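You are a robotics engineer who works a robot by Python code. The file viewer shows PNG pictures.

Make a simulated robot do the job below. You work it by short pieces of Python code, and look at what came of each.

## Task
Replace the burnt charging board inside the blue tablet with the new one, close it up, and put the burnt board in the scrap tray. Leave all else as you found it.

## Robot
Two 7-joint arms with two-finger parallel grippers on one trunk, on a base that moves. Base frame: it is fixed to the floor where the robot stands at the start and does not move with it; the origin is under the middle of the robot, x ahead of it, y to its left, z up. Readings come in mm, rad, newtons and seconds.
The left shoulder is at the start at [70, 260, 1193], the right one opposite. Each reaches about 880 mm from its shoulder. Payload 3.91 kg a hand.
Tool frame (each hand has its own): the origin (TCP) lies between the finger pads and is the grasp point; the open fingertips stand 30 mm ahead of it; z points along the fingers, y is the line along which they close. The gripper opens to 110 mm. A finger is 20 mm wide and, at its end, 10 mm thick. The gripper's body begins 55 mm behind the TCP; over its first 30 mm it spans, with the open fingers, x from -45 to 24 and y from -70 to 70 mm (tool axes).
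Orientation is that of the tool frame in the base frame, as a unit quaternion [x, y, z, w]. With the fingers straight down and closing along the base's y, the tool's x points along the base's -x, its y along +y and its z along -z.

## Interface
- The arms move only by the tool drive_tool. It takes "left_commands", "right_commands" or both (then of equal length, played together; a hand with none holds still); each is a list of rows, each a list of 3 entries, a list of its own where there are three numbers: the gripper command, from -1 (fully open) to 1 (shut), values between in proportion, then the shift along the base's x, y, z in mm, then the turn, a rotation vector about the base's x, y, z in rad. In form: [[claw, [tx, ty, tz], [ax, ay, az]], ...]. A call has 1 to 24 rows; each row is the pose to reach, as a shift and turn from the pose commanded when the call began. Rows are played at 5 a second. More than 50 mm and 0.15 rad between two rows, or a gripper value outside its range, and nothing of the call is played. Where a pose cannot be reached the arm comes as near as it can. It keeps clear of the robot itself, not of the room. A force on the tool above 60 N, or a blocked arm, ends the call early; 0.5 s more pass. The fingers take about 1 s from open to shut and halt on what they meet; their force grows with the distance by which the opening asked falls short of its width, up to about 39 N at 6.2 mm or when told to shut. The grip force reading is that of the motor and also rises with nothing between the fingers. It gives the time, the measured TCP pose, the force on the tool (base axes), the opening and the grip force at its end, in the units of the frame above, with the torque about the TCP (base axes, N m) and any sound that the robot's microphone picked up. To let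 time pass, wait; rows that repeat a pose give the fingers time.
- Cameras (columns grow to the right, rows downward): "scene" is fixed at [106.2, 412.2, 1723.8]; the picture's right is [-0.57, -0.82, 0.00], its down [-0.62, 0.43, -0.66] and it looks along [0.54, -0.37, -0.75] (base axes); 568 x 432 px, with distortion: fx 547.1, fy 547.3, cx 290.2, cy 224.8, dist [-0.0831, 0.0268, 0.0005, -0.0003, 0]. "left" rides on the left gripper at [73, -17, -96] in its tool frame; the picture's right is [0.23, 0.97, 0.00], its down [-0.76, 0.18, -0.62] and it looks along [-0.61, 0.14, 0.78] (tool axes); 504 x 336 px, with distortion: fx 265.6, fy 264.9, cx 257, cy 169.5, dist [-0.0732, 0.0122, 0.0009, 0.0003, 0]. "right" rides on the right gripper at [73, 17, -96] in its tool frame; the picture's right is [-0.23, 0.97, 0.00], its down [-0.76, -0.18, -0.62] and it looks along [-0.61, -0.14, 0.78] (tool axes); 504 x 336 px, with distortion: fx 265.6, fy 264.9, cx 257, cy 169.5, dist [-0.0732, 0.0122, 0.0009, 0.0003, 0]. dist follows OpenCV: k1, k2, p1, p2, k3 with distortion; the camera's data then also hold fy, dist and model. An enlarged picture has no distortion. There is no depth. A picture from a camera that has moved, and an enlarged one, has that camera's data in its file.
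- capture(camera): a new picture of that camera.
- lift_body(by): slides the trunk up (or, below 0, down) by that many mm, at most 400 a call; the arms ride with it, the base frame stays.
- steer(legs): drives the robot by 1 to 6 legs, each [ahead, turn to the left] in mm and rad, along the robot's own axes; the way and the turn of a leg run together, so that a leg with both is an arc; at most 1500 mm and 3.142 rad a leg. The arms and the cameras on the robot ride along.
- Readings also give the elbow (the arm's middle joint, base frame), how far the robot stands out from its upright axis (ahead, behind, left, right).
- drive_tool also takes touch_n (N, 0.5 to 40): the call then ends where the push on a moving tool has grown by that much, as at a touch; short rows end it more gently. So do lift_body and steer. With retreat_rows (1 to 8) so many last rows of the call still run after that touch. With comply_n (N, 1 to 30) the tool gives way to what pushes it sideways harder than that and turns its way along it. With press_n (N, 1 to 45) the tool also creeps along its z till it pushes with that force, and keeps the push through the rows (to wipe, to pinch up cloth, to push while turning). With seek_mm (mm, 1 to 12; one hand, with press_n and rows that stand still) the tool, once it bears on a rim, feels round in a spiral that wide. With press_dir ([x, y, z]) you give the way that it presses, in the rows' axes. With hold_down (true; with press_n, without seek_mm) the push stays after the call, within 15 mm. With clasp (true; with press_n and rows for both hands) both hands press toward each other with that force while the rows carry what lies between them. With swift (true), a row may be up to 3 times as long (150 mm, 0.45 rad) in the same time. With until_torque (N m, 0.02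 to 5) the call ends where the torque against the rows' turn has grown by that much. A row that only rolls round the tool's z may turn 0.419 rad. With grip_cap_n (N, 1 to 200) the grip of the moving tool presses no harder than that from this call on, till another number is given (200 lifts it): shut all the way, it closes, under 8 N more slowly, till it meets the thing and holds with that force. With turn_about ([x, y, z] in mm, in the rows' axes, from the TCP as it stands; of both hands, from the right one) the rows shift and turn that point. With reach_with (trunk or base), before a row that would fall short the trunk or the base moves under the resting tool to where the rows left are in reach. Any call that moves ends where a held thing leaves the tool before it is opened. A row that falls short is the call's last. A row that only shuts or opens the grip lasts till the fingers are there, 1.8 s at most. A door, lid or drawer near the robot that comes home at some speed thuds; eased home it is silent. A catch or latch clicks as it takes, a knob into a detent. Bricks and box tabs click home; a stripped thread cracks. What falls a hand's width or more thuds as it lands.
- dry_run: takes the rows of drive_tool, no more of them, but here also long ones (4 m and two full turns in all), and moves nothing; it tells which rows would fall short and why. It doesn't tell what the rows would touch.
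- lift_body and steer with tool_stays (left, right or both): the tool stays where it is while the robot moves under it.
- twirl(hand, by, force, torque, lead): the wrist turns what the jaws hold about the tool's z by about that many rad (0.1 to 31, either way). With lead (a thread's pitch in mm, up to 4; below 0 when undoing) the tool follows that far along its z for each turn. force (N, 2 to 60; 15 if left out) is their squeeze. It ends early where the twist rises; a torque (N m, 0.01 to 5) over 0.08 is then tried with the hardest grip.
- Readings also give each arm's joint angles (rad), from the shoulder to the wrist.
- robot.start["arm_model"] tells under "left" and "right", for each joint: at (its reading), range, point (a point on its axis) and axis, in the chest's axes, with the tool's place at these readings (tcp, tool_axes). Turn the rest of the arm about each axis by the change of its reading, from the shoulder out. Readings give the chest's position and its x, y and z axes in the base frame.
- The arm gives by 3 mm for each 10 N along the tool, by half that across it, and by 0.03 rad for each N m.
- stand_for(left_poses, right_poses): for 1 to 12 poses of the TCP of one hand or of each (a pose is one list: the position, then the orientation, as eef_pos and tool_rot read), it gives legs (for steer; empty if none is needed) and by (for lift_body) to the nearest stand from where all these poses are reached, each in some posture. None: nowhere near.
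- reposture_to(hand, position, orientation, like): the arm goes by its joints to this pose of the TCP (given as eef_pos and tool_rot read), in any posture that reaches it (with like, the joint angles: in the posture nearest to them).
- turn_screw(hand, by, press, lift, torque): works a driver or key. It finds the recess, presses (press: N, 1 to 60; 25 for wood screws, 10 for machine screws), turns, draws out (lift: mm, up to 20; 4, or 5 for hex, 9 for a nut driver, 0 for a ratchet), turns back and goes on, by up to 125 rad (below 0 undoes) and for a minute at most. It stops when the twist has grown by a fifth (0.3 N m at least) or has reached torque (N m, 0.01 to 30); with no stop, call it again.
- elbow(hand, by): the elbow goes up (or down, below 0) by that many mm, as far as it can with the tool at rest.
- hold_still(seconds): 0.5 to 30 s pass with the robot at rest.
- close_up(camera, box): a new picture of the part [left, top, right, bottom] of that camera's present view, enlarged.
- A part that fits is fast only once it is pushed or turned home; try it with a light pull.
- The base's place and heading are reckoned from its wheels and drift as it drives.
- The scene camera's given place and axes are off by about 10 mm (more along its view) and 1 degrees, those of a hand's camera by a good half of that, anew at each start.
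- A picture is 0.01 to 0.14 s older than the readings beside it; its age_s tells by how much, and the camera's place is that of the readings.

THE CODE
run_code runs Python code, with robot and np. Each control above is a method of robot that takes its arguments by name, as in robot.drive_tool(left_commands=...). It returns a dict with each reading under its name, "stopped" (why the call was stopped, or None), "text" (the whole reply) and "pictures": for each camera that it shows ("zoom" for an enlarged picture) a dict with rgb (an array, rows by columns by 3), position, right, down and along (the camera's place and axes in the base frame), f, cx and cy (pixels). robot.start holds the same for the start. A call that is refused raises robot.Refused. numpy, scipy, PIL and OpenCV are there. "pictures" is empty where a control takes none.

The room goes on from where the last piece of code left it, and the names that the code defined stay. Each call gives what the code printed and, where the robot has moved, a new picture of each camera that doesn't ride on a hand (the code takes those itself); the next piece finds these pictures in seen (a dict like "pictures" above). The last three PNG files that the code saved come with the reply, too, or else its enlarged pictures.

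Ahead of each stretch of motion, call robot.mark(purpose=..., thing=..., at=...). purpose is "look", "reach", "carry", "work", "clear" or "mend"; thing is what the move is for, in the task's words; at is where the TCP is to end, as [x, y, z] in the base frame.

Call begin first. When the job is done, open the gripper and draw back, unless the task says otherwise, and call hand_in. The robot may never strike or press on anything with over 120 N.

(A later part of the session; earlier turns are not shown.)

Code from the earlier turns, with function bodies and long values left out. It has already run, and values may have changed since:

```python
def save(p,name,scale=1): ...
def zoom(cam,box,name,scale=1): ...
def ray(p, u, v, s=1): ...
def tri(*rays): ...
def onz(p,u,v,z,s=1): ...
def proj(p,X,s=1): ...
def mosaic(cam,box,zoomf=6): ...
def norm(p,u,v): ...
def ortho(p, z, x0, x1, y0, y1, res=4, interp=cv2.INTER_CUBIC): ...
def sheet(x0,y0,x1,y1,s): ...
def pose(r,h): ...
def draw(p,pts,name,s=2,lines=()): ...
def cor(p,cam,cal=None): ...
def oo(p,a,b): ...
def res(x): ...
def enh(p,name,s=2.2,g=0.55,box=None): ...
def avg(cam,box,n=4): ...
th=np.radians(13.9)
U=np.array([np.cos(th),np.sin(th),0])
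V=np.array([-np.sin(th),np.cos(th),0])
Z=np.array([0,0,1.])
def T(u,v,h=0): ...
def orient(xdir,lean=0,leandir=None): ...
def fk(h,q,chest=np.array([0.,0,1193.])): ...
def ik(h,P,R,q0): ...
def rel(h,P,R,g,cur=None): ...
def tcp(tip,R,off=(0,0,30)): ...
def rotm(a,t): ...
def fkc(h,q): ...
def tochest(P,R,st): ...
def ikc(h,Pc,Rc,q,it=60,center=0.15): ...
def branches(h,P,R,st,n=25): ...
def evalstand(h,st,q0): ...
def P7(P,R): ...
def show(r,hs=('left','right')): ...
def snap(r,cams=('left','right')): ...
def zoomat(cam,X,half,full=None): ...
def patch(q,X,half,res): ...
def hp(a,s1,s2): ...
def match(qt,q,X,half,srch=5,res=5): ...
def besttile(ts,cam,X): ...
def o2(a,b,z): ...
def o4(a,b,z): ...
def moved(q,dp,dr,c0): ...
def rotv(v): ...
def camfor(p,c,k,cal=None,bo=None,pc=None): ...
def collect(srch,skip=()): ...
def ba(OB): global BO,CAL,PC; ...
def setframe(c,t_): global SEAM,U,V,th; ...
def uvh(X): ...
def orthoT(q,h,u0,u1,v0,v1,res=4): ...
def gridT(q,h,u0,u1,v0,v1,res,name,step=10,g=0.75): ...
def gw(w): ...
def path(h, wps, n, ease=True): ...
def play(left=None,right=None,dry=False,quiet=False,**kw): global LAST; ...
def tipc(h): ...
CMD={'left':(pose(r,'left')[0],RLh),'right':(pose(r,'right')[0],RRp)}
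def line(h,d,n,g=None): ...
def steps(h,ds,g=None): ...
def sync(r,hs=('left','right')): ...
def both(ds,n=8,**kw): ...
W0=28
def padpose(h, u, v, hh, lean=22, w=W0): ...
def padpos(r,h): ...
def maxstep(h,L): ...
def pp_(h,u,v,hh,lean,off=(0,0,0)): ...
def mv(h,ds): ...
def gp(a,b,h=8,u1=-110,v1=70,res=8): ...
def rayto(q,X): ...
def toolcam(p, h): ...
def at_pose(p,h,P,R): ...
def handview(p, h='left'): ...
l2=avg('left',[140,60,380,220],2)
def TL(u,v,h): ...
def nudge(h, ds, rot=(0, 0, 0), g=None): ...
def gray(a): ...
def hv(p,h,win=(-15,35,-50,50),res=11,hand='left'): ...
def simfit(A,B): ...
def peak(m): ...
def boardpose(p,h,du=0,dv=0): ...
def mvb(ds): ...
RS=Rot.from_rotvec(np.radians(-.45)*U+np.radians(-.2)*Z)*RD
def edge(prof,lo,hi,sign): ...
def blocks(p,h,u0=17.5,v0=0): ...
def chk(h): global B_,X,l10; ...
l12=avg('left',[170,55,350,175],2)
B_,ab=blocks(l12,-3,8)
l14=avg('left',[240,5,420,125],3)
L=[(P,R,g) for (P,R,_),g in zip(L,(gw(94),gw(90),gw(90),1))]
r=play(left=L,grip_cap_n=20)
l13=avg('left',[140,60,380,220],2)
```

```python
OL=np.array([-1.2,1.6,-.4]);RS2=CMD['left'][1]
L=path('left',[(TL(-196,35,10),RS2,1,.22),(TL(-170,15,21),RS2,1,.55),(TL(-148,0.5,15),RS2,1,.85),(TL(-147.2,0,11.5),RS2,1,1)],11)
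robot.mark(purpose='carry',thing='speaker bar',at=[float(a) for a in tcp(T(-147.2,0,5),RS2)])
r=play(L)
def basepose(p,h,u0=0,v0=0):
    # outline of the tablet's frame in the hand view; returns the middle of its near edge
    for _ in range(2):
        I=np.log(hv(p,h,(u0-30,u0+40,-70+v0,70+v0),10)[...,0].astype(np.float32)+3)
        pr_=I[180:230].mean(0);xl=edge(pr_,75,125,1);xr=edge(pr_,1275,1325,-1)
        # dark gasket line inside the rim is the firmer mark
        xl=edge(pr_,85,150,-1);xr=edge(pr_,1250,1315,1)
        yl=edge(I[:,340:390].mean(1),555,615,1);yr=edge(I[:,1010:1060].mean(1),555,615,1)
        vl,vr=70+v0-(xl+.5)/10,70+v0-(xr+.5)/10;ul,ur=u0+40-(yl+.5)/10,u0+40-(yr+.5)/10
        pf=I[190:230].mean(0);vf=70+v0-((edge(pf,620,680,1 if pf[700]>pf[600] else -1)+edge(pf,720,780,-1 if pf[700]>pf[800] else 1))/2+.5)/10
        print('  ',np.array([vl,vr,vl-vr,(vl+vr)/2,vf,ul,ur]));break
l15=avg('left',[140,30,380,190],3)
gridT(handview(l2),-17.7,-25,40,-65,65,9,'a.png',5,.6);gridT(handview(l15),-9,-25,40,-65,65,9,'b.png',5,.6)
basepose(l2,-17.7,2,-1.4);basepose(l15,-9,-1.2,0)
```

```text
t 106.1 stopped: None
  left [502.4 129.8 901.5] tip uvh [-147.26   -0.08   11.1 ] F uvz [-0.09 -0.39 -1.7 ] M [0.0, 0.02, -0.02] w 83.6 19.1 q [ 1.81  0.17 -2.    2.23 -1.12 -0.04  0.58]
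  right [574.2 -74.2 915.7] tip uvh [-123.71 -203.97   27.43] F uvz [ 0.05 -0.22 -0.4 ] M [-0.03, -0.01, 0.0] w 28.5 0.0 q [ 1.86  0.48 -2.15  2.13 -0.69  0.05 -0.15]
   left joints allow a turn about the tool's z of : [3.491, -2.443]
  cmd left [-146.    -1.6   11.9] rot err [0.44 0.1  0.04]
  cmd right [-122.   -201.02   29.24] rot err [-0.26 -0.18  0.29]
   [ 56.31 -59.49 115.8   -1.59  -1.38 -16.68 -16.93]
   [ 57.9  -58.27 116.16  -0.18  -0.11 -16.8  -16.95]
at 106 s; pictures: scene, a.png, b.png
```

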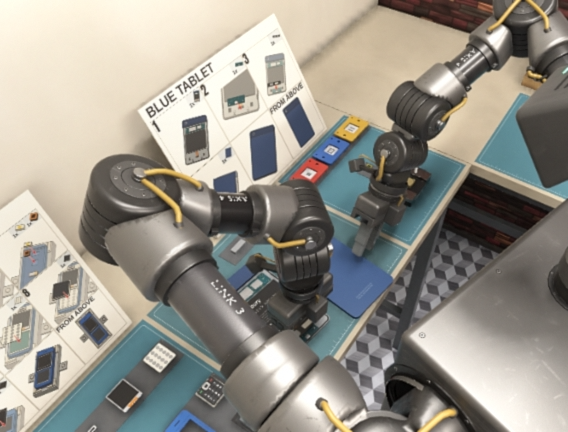

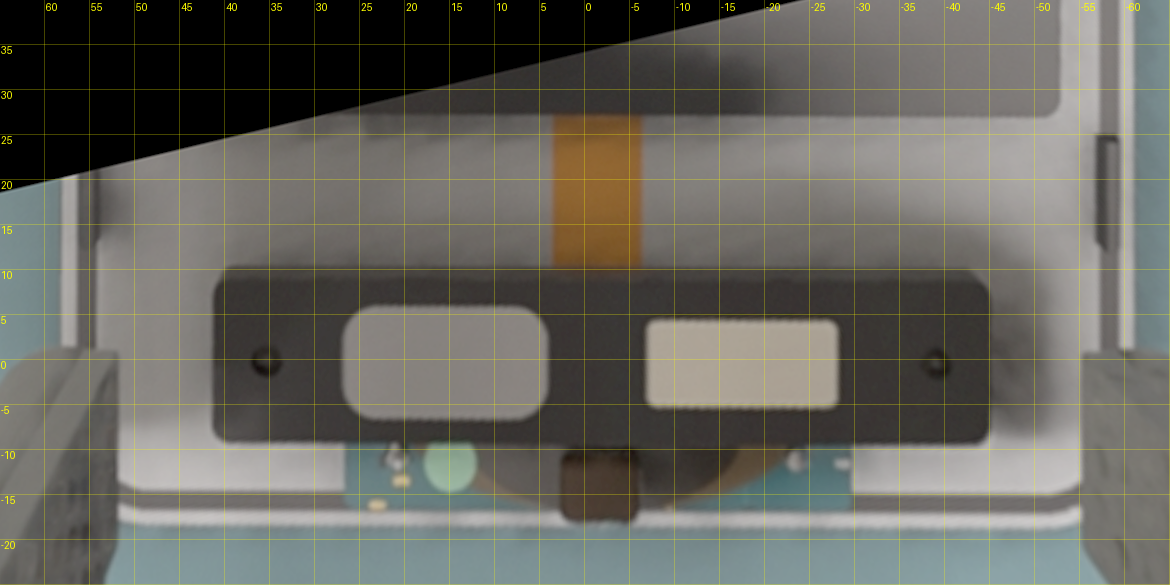

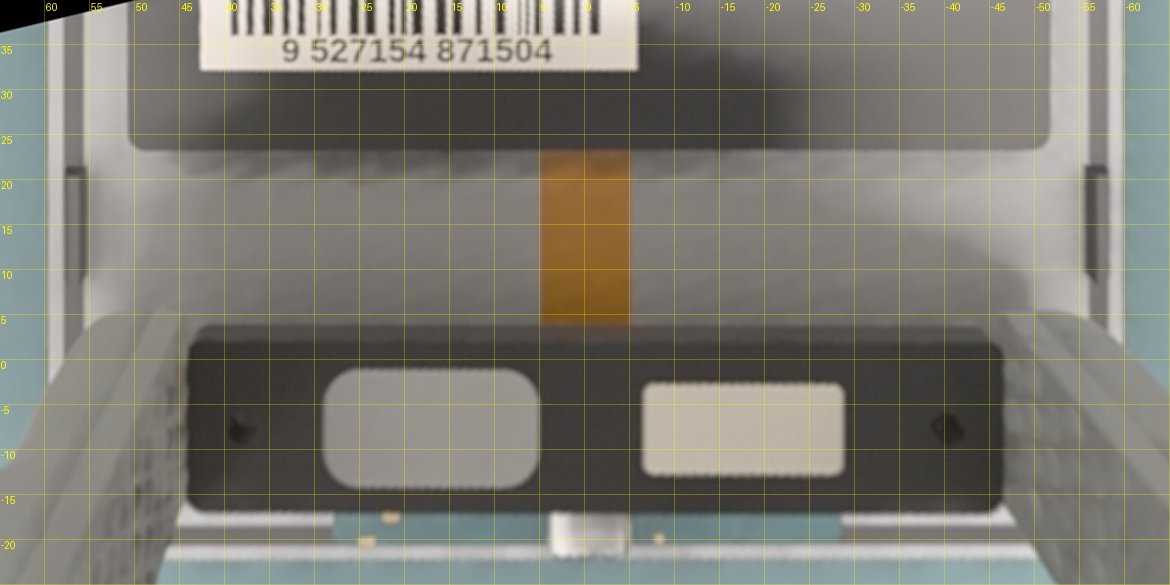

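```python
def basepose(p,h,u0=-1.2,v0=0):
    I=np.log(hv(p,h,(u0-30,u0+40,-70+v0,70+v0),10)[...,0].astype(np.float32)+3)
    pr_=I[120:160].mean(0);xl=edge(pr_,85,150,-1);xr=edge(pr_,1250,1315,1)
    yl=edge(I[:,340:390].mean(1),578,605,1);yr=edge(I[:,1010:1060].mean(1),578,605,1)
    vl,vr=70+v0-(xl+.5)/10,70+v0-(xr+.5)/10;ul,ur=u0+40-(yl+.5)/10,u0+40-(yr+.5)/10
    s_=(vl-vr)/115.8;c=uvh(handview(p)['position']);X=c+(np.array([(ul+ur)/2,(vl+vr)/2,h])-c)/s_+[19,0,0]
    print('posts at',X,'yaw %.2f'%np.degrees((ur-ul)/67));return X
basepose(l15,-8.5)
r=play(left=steps('left',[(0,0,-1.3),(0,0,-2.5)]))
l16=avg('left',[140,30,380,190],3);X=basepose(l16,-6);gridT(handview(l16),X[2],-25,40,-65,65,9,'b.png',5,.6)
```

```text
posts at [-1.27 -0.08 -8.74] yaw 0.11
t 106.8 stopped: None
  left [502.2 130.4 898.5] tip uvh [-147.32    0.55    8.1 ] F uvz [ 0.05  0.19 -0.2 ] M [-0.01, 0.02, 0.02] w 83.6 18.4 q [ 1.8   0.17 -2.    2.23 -1.12 -0.05  0.58]
  right [574.2 -74.2 915.7] tip uvh [-123.71 -203.97   27.43] F uvz [ 0.23  0.56 -0.5 ] M [0.0, -0.01, -0.04] w 28.5 0.0 q [ 1.86  0.48 -2.15  2.13 -0.69  0.05 -0.15]
   left joints allow a turn about the tool's z of : [3.491, -2.443]
  cmd left [-146.    -1.6    9.4] rot err [ 0.44  0.1  -0.08]
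  cmd right [-122.   -201.02   29.24] rot err [-0.26 -0.18  0.29]
posts at [-0.83 -0.76 -6.02] yaw 0.13
at 107 s; pictures: scene, b.png
```

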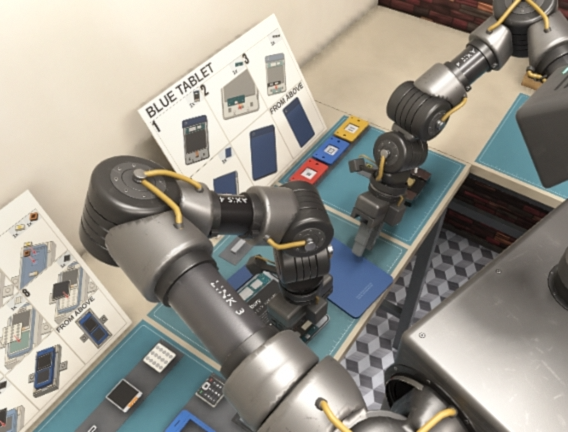

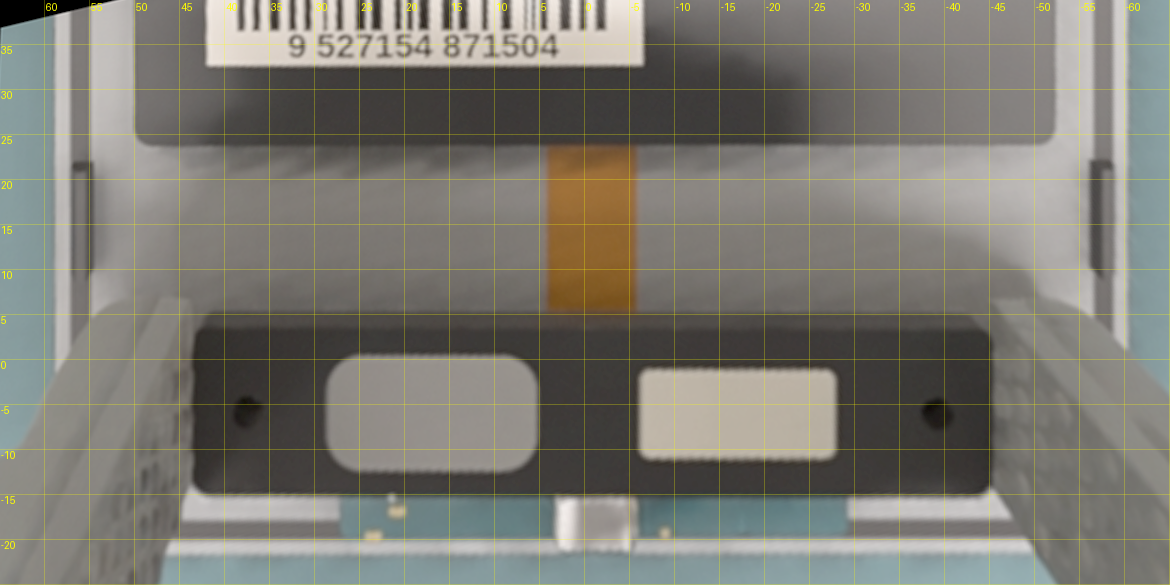

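```python
r=play(left=nudge('left',[(.25,-.45,-.6),(.3,-.5,-1.7),(.3,-.5,-2.8)],(0,0,.15)))
l16=avg('left',[140,30,380,190],3);X=basepose(l16,-3.3);gridT(handview(l16),2.4,-25,40,-65,65,9,'b.png',5,.5)
```

```text
t 107.6 stopped: None
  left [502.8 128.5 896. ] tip uvh [-147.17   -1.43    5.6 ] F uvz [ 0.02  0.1  -0.7 ] M [-0.01, 0.01, 0.0] w 83.6 18.9 q [ 1.8   0.17 -2.    2.23 -1.12 -0.06  0.58]
  right [574.2 -74.2 915.7] tip uvh [-123.71 -203.97   27.43] F uvz [-0.26 -0.66  0.1 ] M [0.01, -0.01, 0.0] w 28.5 0.0 q [ 1.86  0.48 -2.15  2.13 -0.69  0.05 -0.15]
   left joints allow a turn about the tool's z of : [3.491, -2.443]
  cmd left [-145.7   -2.1    6.6] rot err [ 0.44  0.1  -0.23]
  cmd right [-122.   -201.02   29.24] rot err [-0.26 -0.18  0.29]
posts at [-0.56  0.08 -3.72] yaw 0.13
at 108 s; pictures: scene, b.png
```

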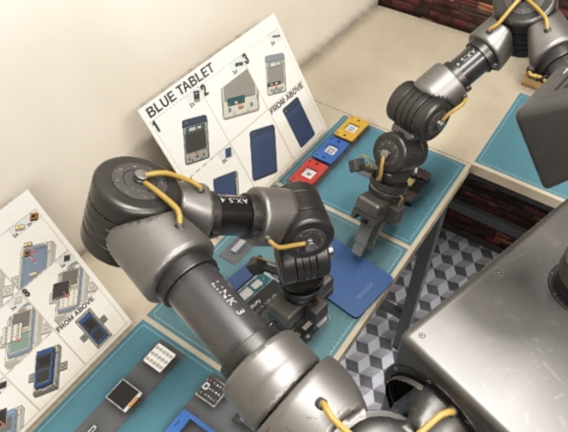

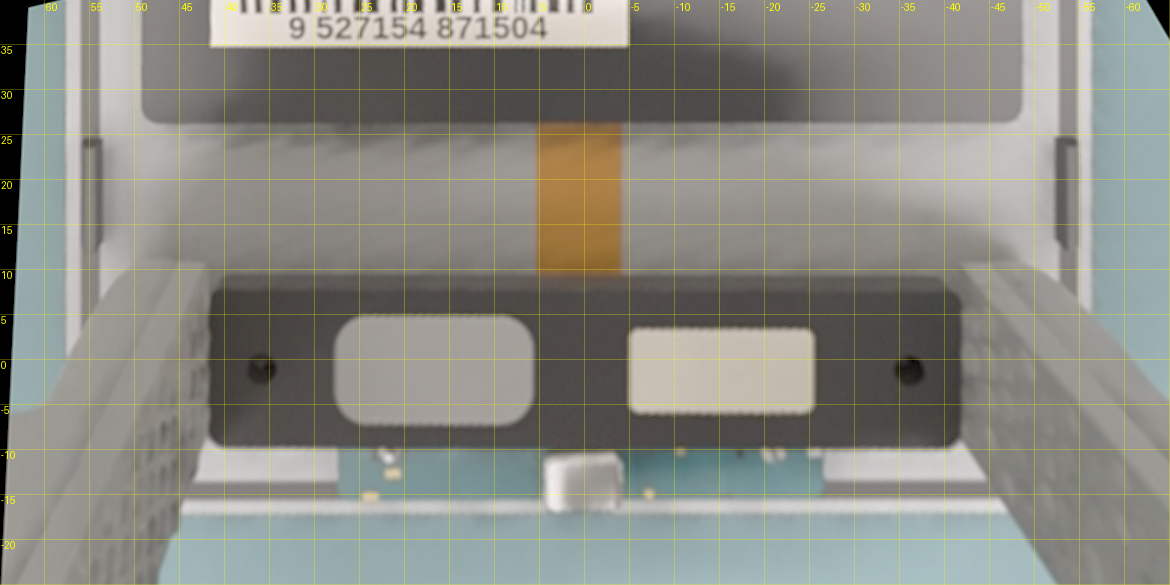

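```python
robot.mark(purpose='work',thing='speaker bar',at=[float(a) for a in CMD['left'][0]-1*Z])
r=play(left=steps('left',[(.2,0,-.8),(.2,0,-1),(.2,0,-1),(.2,0,-1)]),press_n=13,grip_cap_n=30)
l16=avg('left',[140,30,380,190],3);X=basepose(l16,-2.7);gridT(handview(l16),2.4,-25,40,-65,65,9,'b.png',5,.5)
```

```text
t 108.6 stopped: None
  left [503.  129.1 895.9] tip uvh [-146.78   -0.9     5.5 ] F uvz [ 0.36  1.97 10.6 ] M [0.04, 0.03, 0.0] w 83.5 30.1 q [ 1.79  0.17 -2.    2.22 -1.13 -0.06  0.58]
  right [573.5 -74.2 915.7] tip uvh [-124.4  -203.81   27.43] F uvz [0.11 0.49 0.7 ] M [0.02, -0.01, -0.03] w 28.5 0.1 q [ 1.86  0.48 -2.15  2.13 -0.69  0.05 -0.15]
   left_mean force : [0.33, 1.44, 14.56]
   right_mean force : [0.41, 0.5, -0.59]
   left joints allow a turn about the tool's z of : [3.491, -2.443]
   heard : snap
  cmd left [-146.88   -1.43    2.32] rot err [ 0.45 -0.01 -0.23]
  cmd right [-122.   -201.02   29.24] rot err [-0.26 -0.18  0.29]
posts at [-0.93  0.01 -2.57] yaw 0.13
at 109 s; pictures: scene, b.png
```

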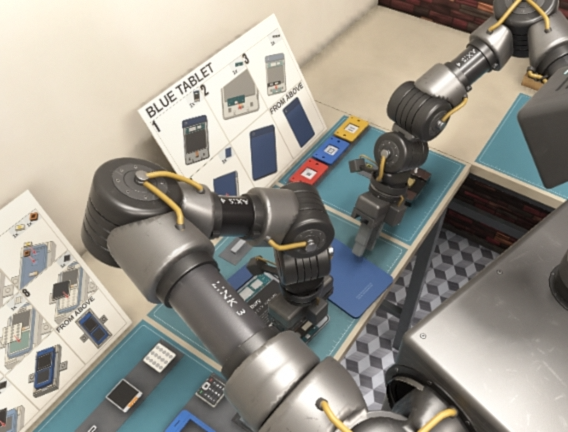

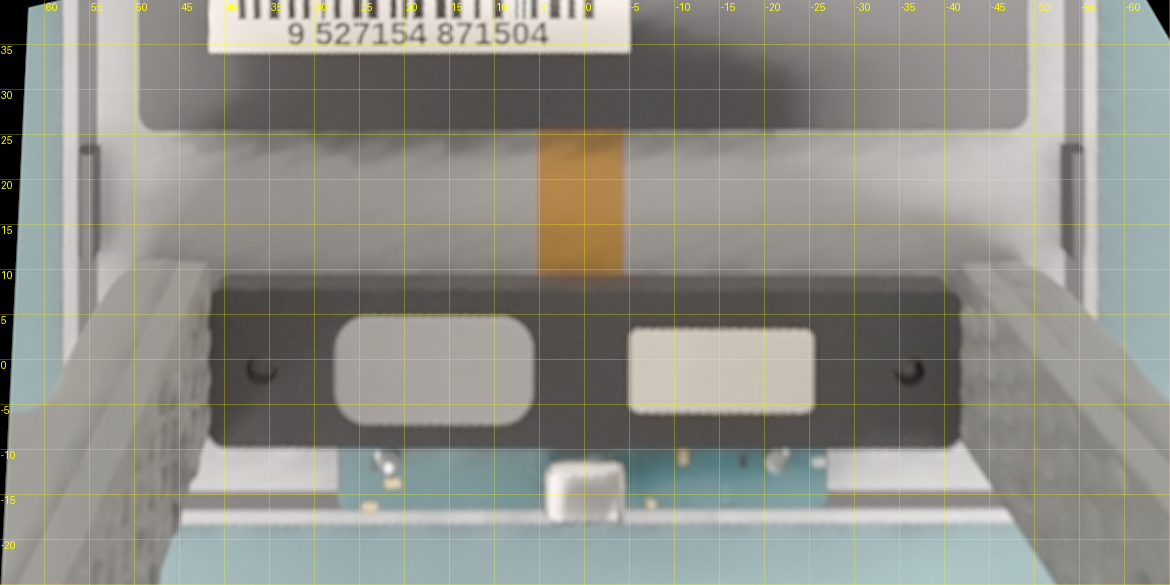

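```python
r=play(left=steps('left',[(0,.2,1.8),(0,.4,3.6),(0,.4,5),(0,.4,5.8)]),grip_cap_n=3)
l16=avg('left',[140,30,380,190],3);X=basepose(l16,-2.7);gridT(handview(l16),2.4,-25,40,-65,65,9,'b.png',5,.5)
```

```text
t 109.6 stopped: None
  left [502.7 130.  896.6] tip uvh [-146.93   -0.01    6.2 ] F uvz [-0.19  0.05 -1.4 ] M [-0.02, 0.0, 0.01] w 83.9 5.5 q [ 1.79  0.17 -2.    2.23 -1.13 -0.06  0.58]
  right [574.3 -74.3 915.9] tip uvh [-123.64 -204.09   27.63] F uvz [-0.17  0.14  0.3 ] M [0.0, 0.0, -0.04] w 28.5 0.1 q [ 1.86  0.48 -2.15  2.13 -0.69  0.05 -0.15]
   left joints allow a turn about the tool's z of : [3.491, -2.443]
  cmd left [-146.88   -1.03    8.12] rot err [ 0.32  0.09 -0.23]
  cmd right [-122.   -201.02   29.24] rot err [-0.26 -0.18  0.29]
posts at [-1.16  0.01 -1.59] yaw 0.13
at 110 s; pictures: scene, b.png
```

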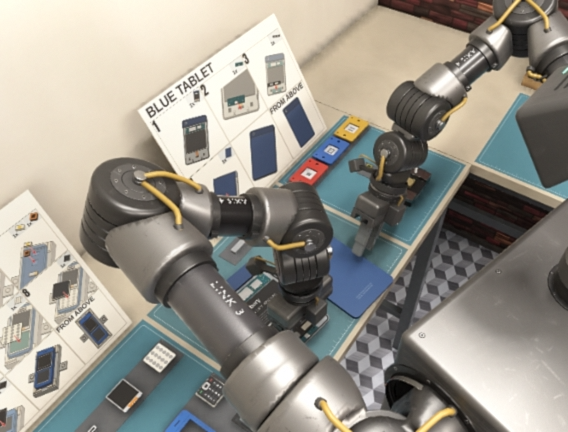

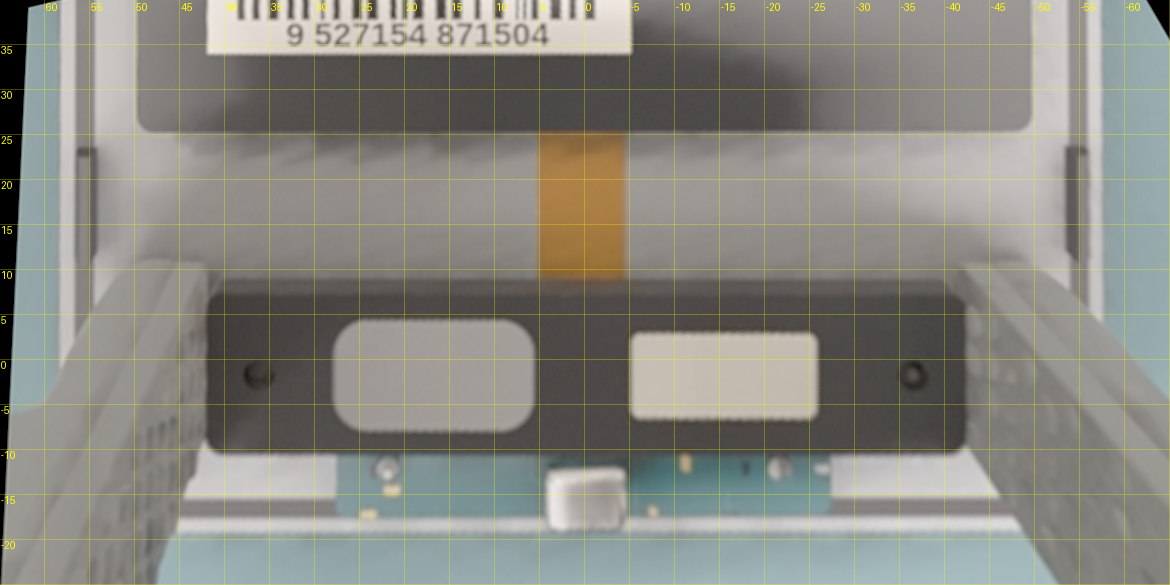

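```python
robot.mark(purpose='clear',thing='speaker bar',at=[float(a) for a in CMD['left'][0]+15*Z])
L=[(P,R,g) for (P,R,_),g in zip(steps('left',[(0,0,-1),(0,0,-1.6),(0,0,-1.6)]),(1,1,gw(90)))]
r=play(left=L,grip_cap_n=3)
s5=zoomat('scene',T(-120,-146,7),100);gridT(cor(s5,'scene'),7.5,-215,-15,-225,-70,5,'a.png')
```

```text
t 111.0 stopped: None
  left [502.2 129.9 895.2] tip uvh [-147.51   -0.05    4.8 ] F uvz [-0.49  0.11  0.4 ] M [0.01, 0.01, 0.01] w 89.7 0.1 q [ 1.79  0.17 -2.    2.23 -1.13 -0.06  0.58]
  right [574.2 -74.2 915.7] tip uvh [-123.71 -203.97   27.43] F uvz [ 1.24  0.02 -0.3 ] M [0.03, -0.02, 0.02] w 28.5 0.1 q [ 1.86  0.48 -2.15  2.13 -0.69  0.05 -0.15]
   left joints allow a turn about the tool's z of : [3.491, -2.443]
  cmd left [-146.88   -1.03    6.52] rot err [ 0.2   0.19 -0.  ]
  cmd right [-122.   -201.02   29.24] rot err [-0.26 -0.18  0.29]
at 111 s; pictures: scene, a.png
```

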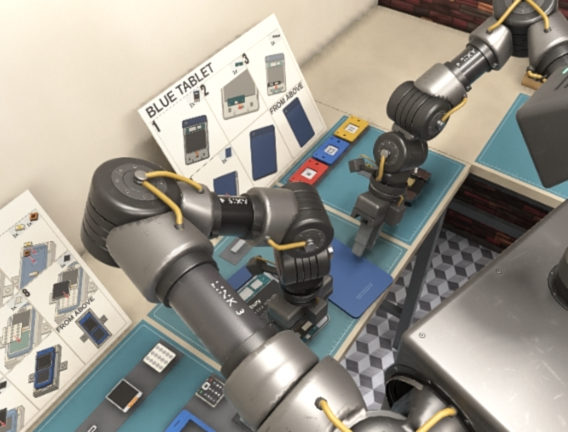

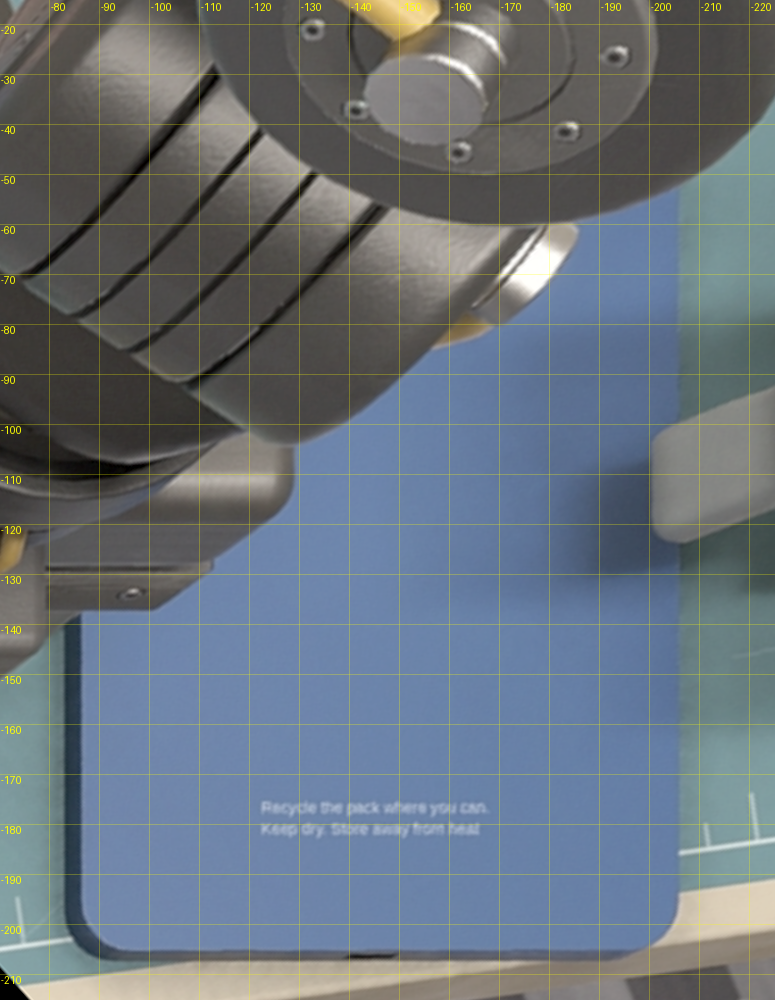

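```python
OL=np.array([-1.0,1.2,-1.0]);OR_=np.array([-1.2,-2.3,-1.8])
L=path('left',[(TL(-146,-3,20),RS2,gw(85),.22),(TL(-130,-62,36),orient(U,14,V),gw(W0),.6),pp_('left',-123,-80,17,21,OL)+(.85,),pp_('left',-123,-82.5,6,22,OL)+(1,)],13)
Rr=path('right',[pp_('right',-123,-210,6,22,OR_)+(1,)],13)
print(maxstep('left',L));t_=play(L,Rr,dry=True)
if 'every row' in t_:
    robot.mark(purpose='reach',thing='back cover of the blue tablet',at=[float(a) for a in L[-1][0]])
    r=play(L,Rr,grip_cap_n=200);print(padpos(r,'left'),padpos(r,'right'))
    p=avg('right',[180,0,400,230],1);enh(p,'a.png',1.6,0.5)
    p=avg('left',[0,0,330,230],1);enh(p,'b.png',2,0.6)
    s6=zoomat('scene',T(-80,-15,5),105);gridT(cor(s6,'scene'),2.7,-185,40,-75,75,5,'c.png')
    s6a=zoomat('scene',T(-155,-30,5),40);s6b=zoomat('scene',T(0,-30,5),40)
```

```text
(np.float64(18.62648726904479), 0.08367483130720356)
every row is in reach
t 113.9 stopped: None
  left [545.5  54.9 899.5] tip uvh [-122.3   -93.68   11.14] F uvz [-0.19 -0.37  0.6 ] M [0.04, 0.01, -0.01] w 28.2 0.0 q [ 1.67  0.26 -1.91  2.11 -0.91 -0.21  0.36]
  right [573.7 -67.4 900. ] tip uvh [-122.65 -197.23   11.73] F uvz [0.02 0.1  0.2 ] M [-0.02, 0.01, 0.02] w 28.5 0.1 q [ 1.82  0.46 -2.15  2.1  -0.68  0.02 -0.16]
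   left joints allow a turn about the tool's z of : [3.316, -2.618]
   right joints allow a turn about the tool's z of : [3.142, -2.793]
  cmd left [-122.    -96.68   12.24] rot err [0.74 0.22 0.18]
  cmd right [-121.8  -194.72   13.04] rot err [-0.26 -0.18  0.29]
[-122.35  -80.54    6.03] [-122.58 -210.47    6.46]
at 114 s; pictures: scene, a.png, b.png, c.png
```

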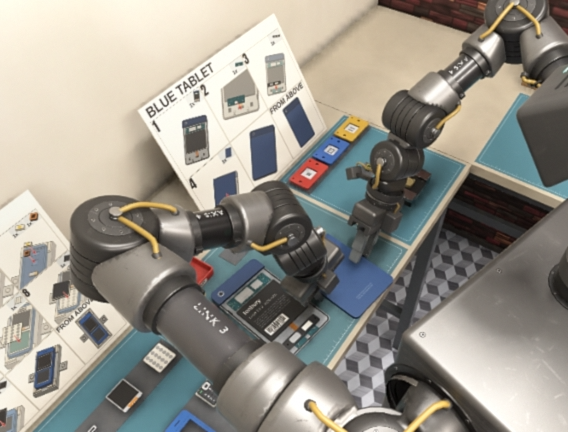

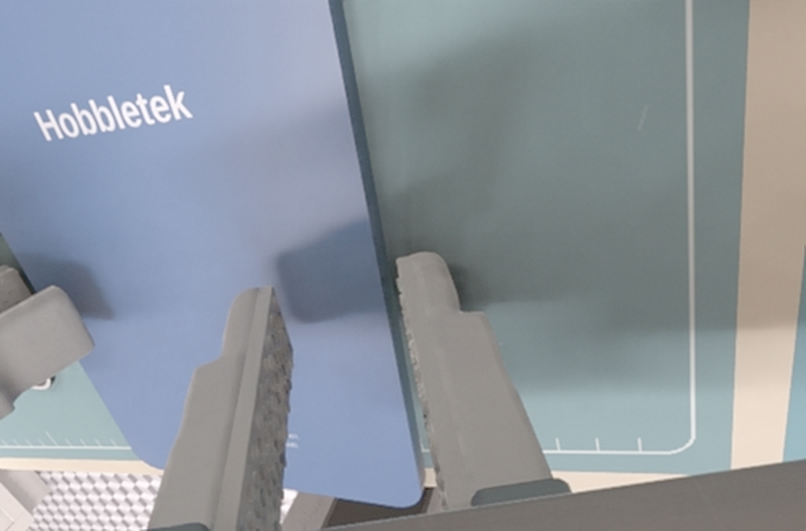

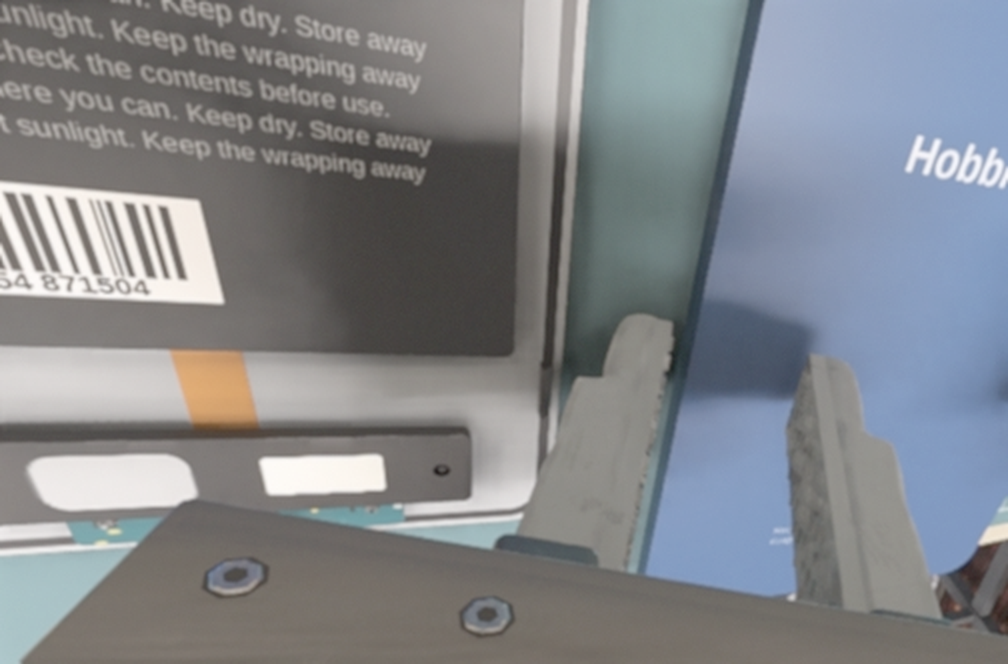

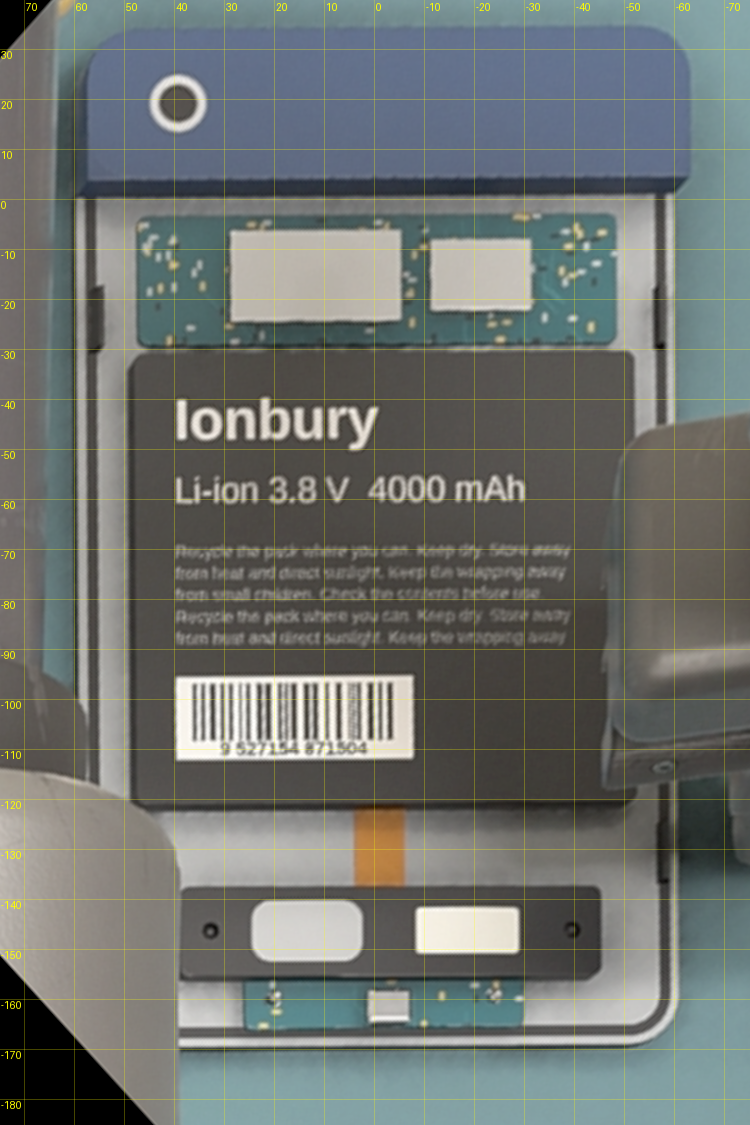

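```python
robot.mark(purpose='carry',thing='back cover of the blue tablet',at=[float(a) for a in tcp(*padpose('left',-87,60,7))])
r=play(steps('left',[(0,-2.5,-1.6),(0,-5.8,-2),(0,-8.3,-1.9),(0,-10.2,-1.3),(0,-10.2,1.5),(0,-10.2,6)]),steps('right',[(0,2,-2),(0,4.6,-2.4),(0,7.1,-2.2),(0,9,-1.3),(0,9,1.7),(0,9,6.2)]))
print(padpos(r,'left'),padpos(r,'right'))
p=avg('right',[235,60,355,150],2);enh(p,'a.png',1.6,0.5)
p=avg('left',[170,60,290,150],2);enh(p,'b.png',1.6,0.5)
s5=zoomat('scene',T(-120,-146,7),100);gridT(cor(s5,'scene'),14,-215,-15,-225,-70,4,'c.png')
```

```text
t 115.6 stopped: None
  left [548.4  47.4 904.5] tip uvh [-121.03 -101.25   15.99] F uvz [-0.07 10.7   0.4 ] M [0.38, 0.06, 0.01] w 29.2 5.1 q [ 1.69  0.23 -1.89  2.1  -0.93 -0.19  0.38]
  right [573.5 -62.9 904.5] tip uvh [-121.79 -193.32   16.03] F uvz [  0.2  -11.45   0.1 ] M [-0.33, -0.08, 0.02] w 29.4 5.2 q [ 1.84  0.43 -2.16  2.11 -0.68  0.03 -0.12]
   left joints allow a turn about the tool's z of : [3.316, -2.618]
   right joints allow a turn about the tool's z of : [3.142, -2.793]
  cmd left [-122.   -106.88   18.24] rot err [1.59 0.07 0.1 ]
  cmd right [-121.8  -185.72   19.24] rot err [-1.31 -0.35 -0.07]
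[-121.03  -87.57   10.89] [-121.81 -207.07   10.84]
at 116 s; pictures: scene, a.png, b.png, c.png
```

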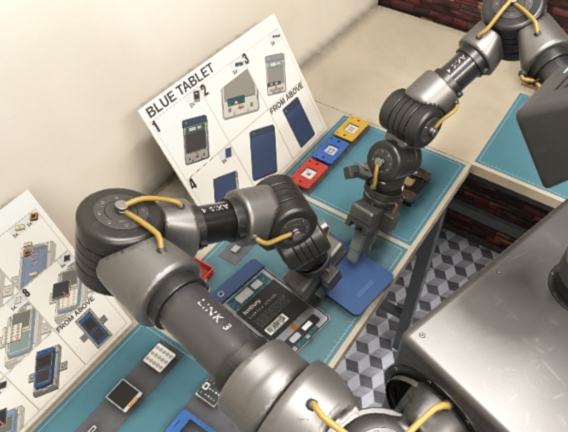

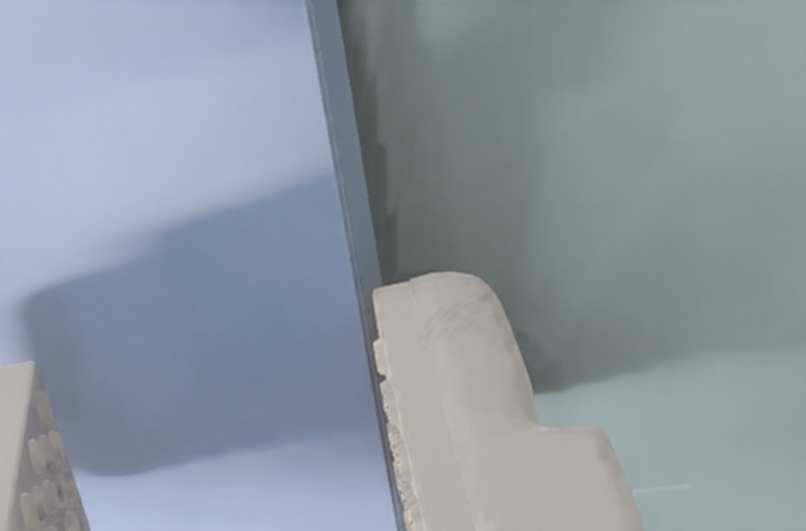

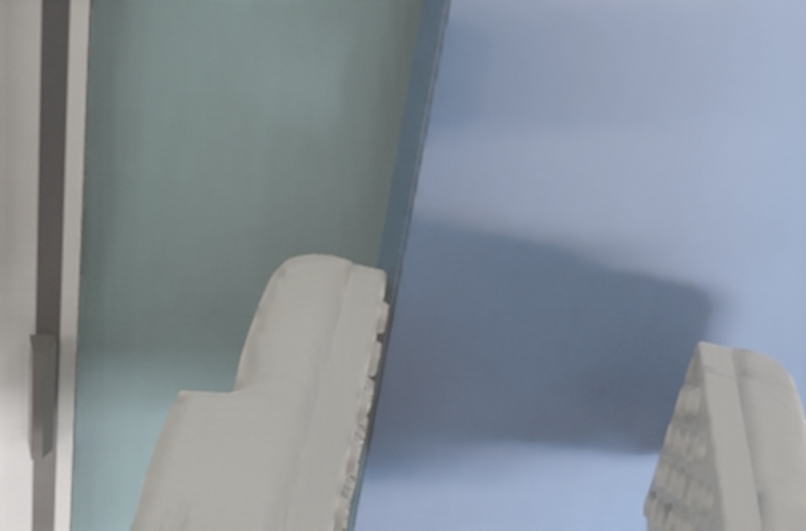

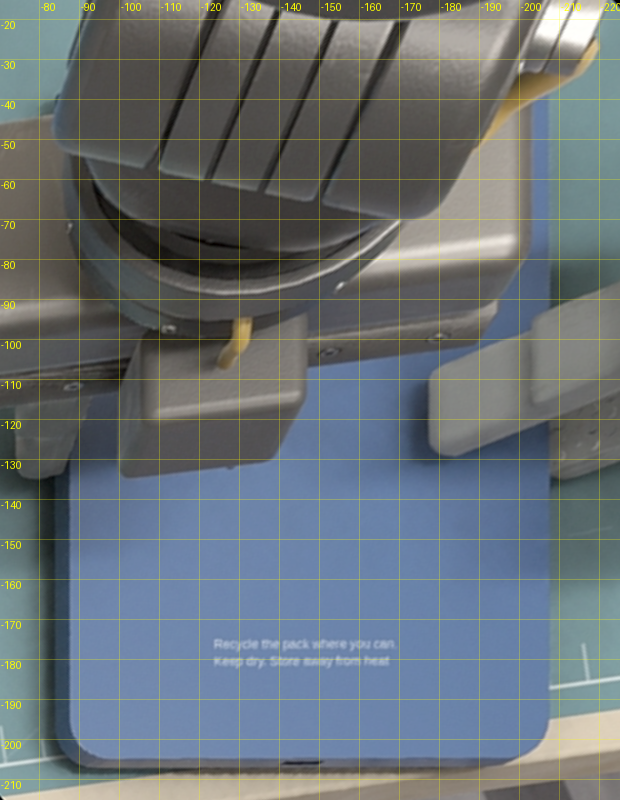

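```python
L=path('left',mv('left',[(0,4,11,.2),(4,75,17,.5),(30,144,12,.82),(32.6,147.2,2.5,1)]),18)
Rr=path('right',mv('right',[(0,4,11,.2),(4,74.5,17,.5),(30.6,143,12,.82),(33.4,146.2,2.5,1)]),18)
t_=play(L,Rr,dry=True)
if 'every row' in t_:
    r=play(L,Rr);setframe(T(0.4,-0.2),th+np.radians(.35));print(padpos(r,'left'),padpos(r,'right'))
    def look3():
        global s7,pr7,pl7
        s7=avg('scene',[230,250,340,370],2)
        pr7=avg('right',[220,0,400,230],2);enh(pr7,'a.png',2,0.5)
        pl7=avg('left',[130,0,310,230],2);enh(pl7,'b.png',2,0.5)
        hc=(padpos(r,'left')[2]+padpos(r,'right')[2])/2+3.2;print('cover top',hc)
        gridT(cor(s7,'scene'),hc,-185,40,-75,75,5,'c.png')
    look3()
```

```text
every row is in reach
t 119.6 stopped: None
  left [546.4 197.8 908. ] tip uvh [-88.74  45.48  19.56] F uvz [ 0.96 10.25  0.3 ] M [0.35, 0.08, 0.03] w 29.1 4.9 q [ 1.71  0.68 -1.94  2.24 -0.92 -0.13  0.07]
  right [572.6  87.2 907.2] tip uvh [-88.56 -46.94  18.73] F uvz [-0.53 -9.32 -0.1 ] M [-0.33, -0.05, 0.03] w 29.2 4.8 q [ 1.79  0.06 -2.04  1.84 -0.71  0.08  0.06]
   left joints allow a turn about the tool's z of : [2.967, -2.793]
   right joints allow a turn about the tool's z of : [3.142, -3.142]
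  cmd left [-89.4   40.32  20.74] rot err [ 1.24 -0.07  0.24]
  cmd right [-88.4  -39.52  21.74] rot err [-1.31 -0.37  0.04]
[-88.8   59.83  14.39] [-89.31 -59.86  13.58]
cover top 17.183882659507287
at 120 s; pictures: scene, a.png, b.png, c.png
```

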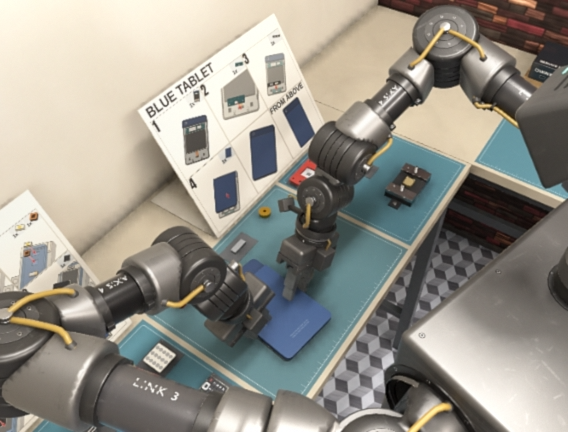

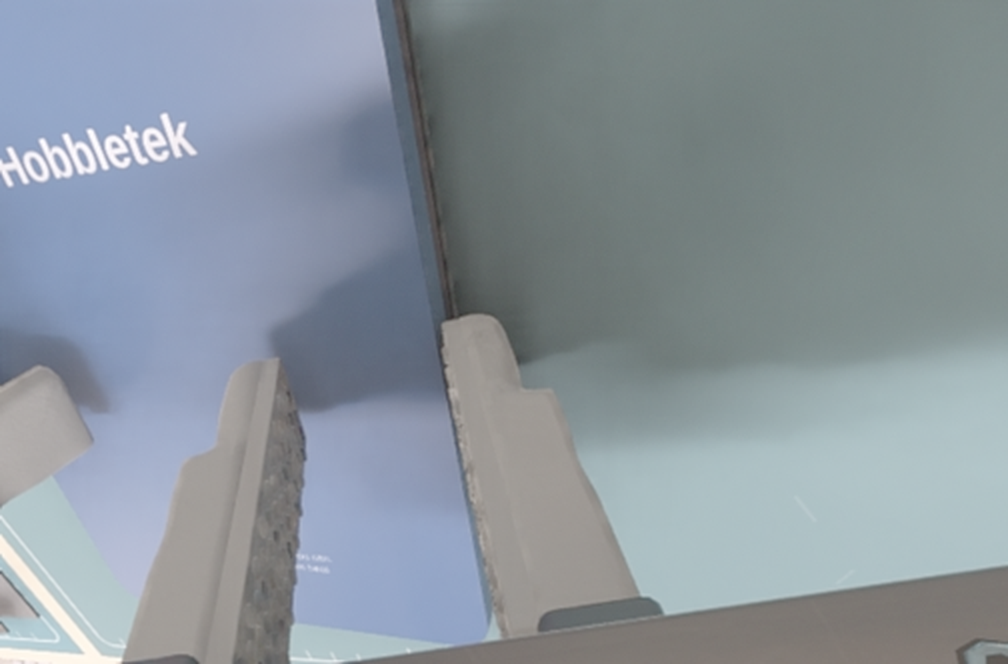

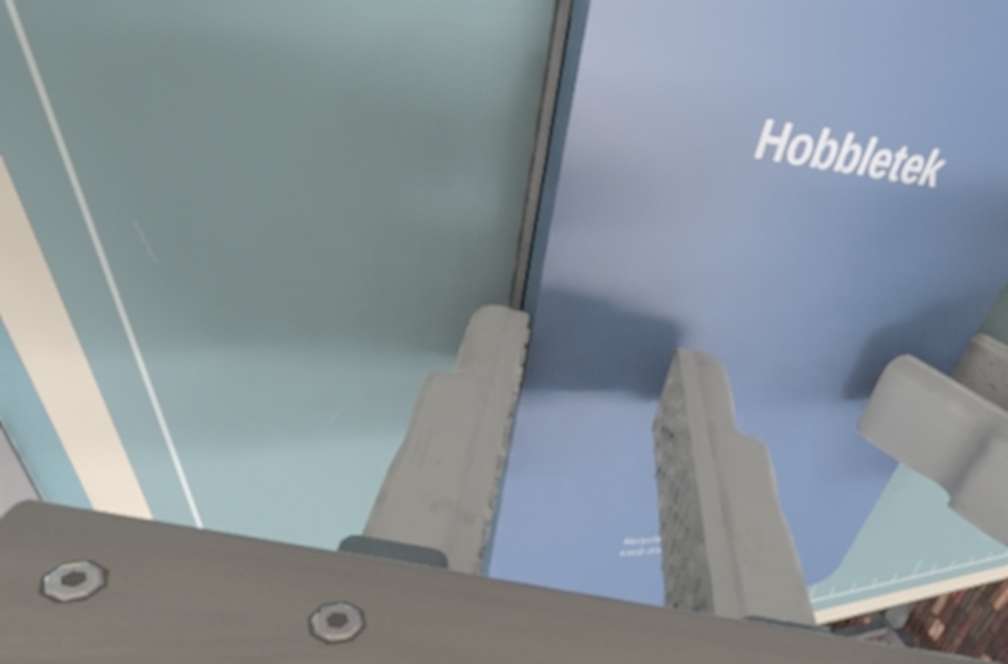

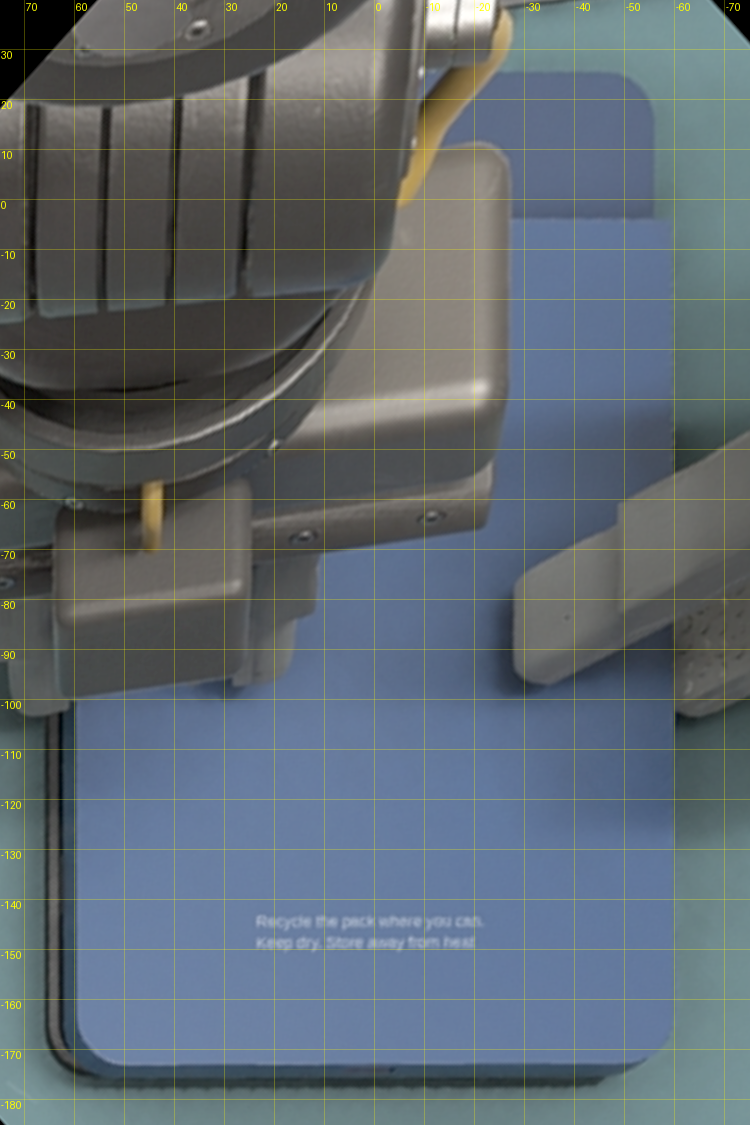

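```python
r=play(steps('left',[(1,.3,-1.4),(1.9,.6,-3),(2.2,.8,-4)]),steps('right',[(1,-.2,-1.2),(2,-.4,-2.5),(2.3,-.5,-3.3)]));print(padpos(r,'left'),padpos(r,'right'));look3()
```

```text
t 120.7 stopped: None
  left [547.3 198.5 902.9] tip uvh [-87.83  46.7   14.46] F uvz [0.13 9.12 0.2 ] M [0.31, 0.03, 0.04] w 29.2 4.1 q [ 1.71  0.68 -1.97  2.23 -0.9  -0.13  0.05]
  right [574.5  88.7 903.6] tip uvh [-87.09 -45.12  15.15] F uvz [ -0.34 -10.41   0.  ] M [-0.28, -0.07, 0.03] w 29.6 4.2 q [ 1.79  0.05 -2.06  1.83 -0.69  0.08  0.06]
   left joints allow a turn about the tool's z of : [2.967, -2.967]
   right joints allow a turn about the tool's z of : [3.142, -3.142]
  cmd left [-87.35  41.87  16.74] rot err [ 1.25 -0.09  0.13]
  cmd right [-86.74 -39.28  18.44] rot err [-1.21 -0.23 -0.05]
[-87.74  60.35   9.27] [-87.19 -58.96   9.9 ]
cover top 12.786133804667212
at 121 s; pictures: scene, a.png, b.png, c.png
```

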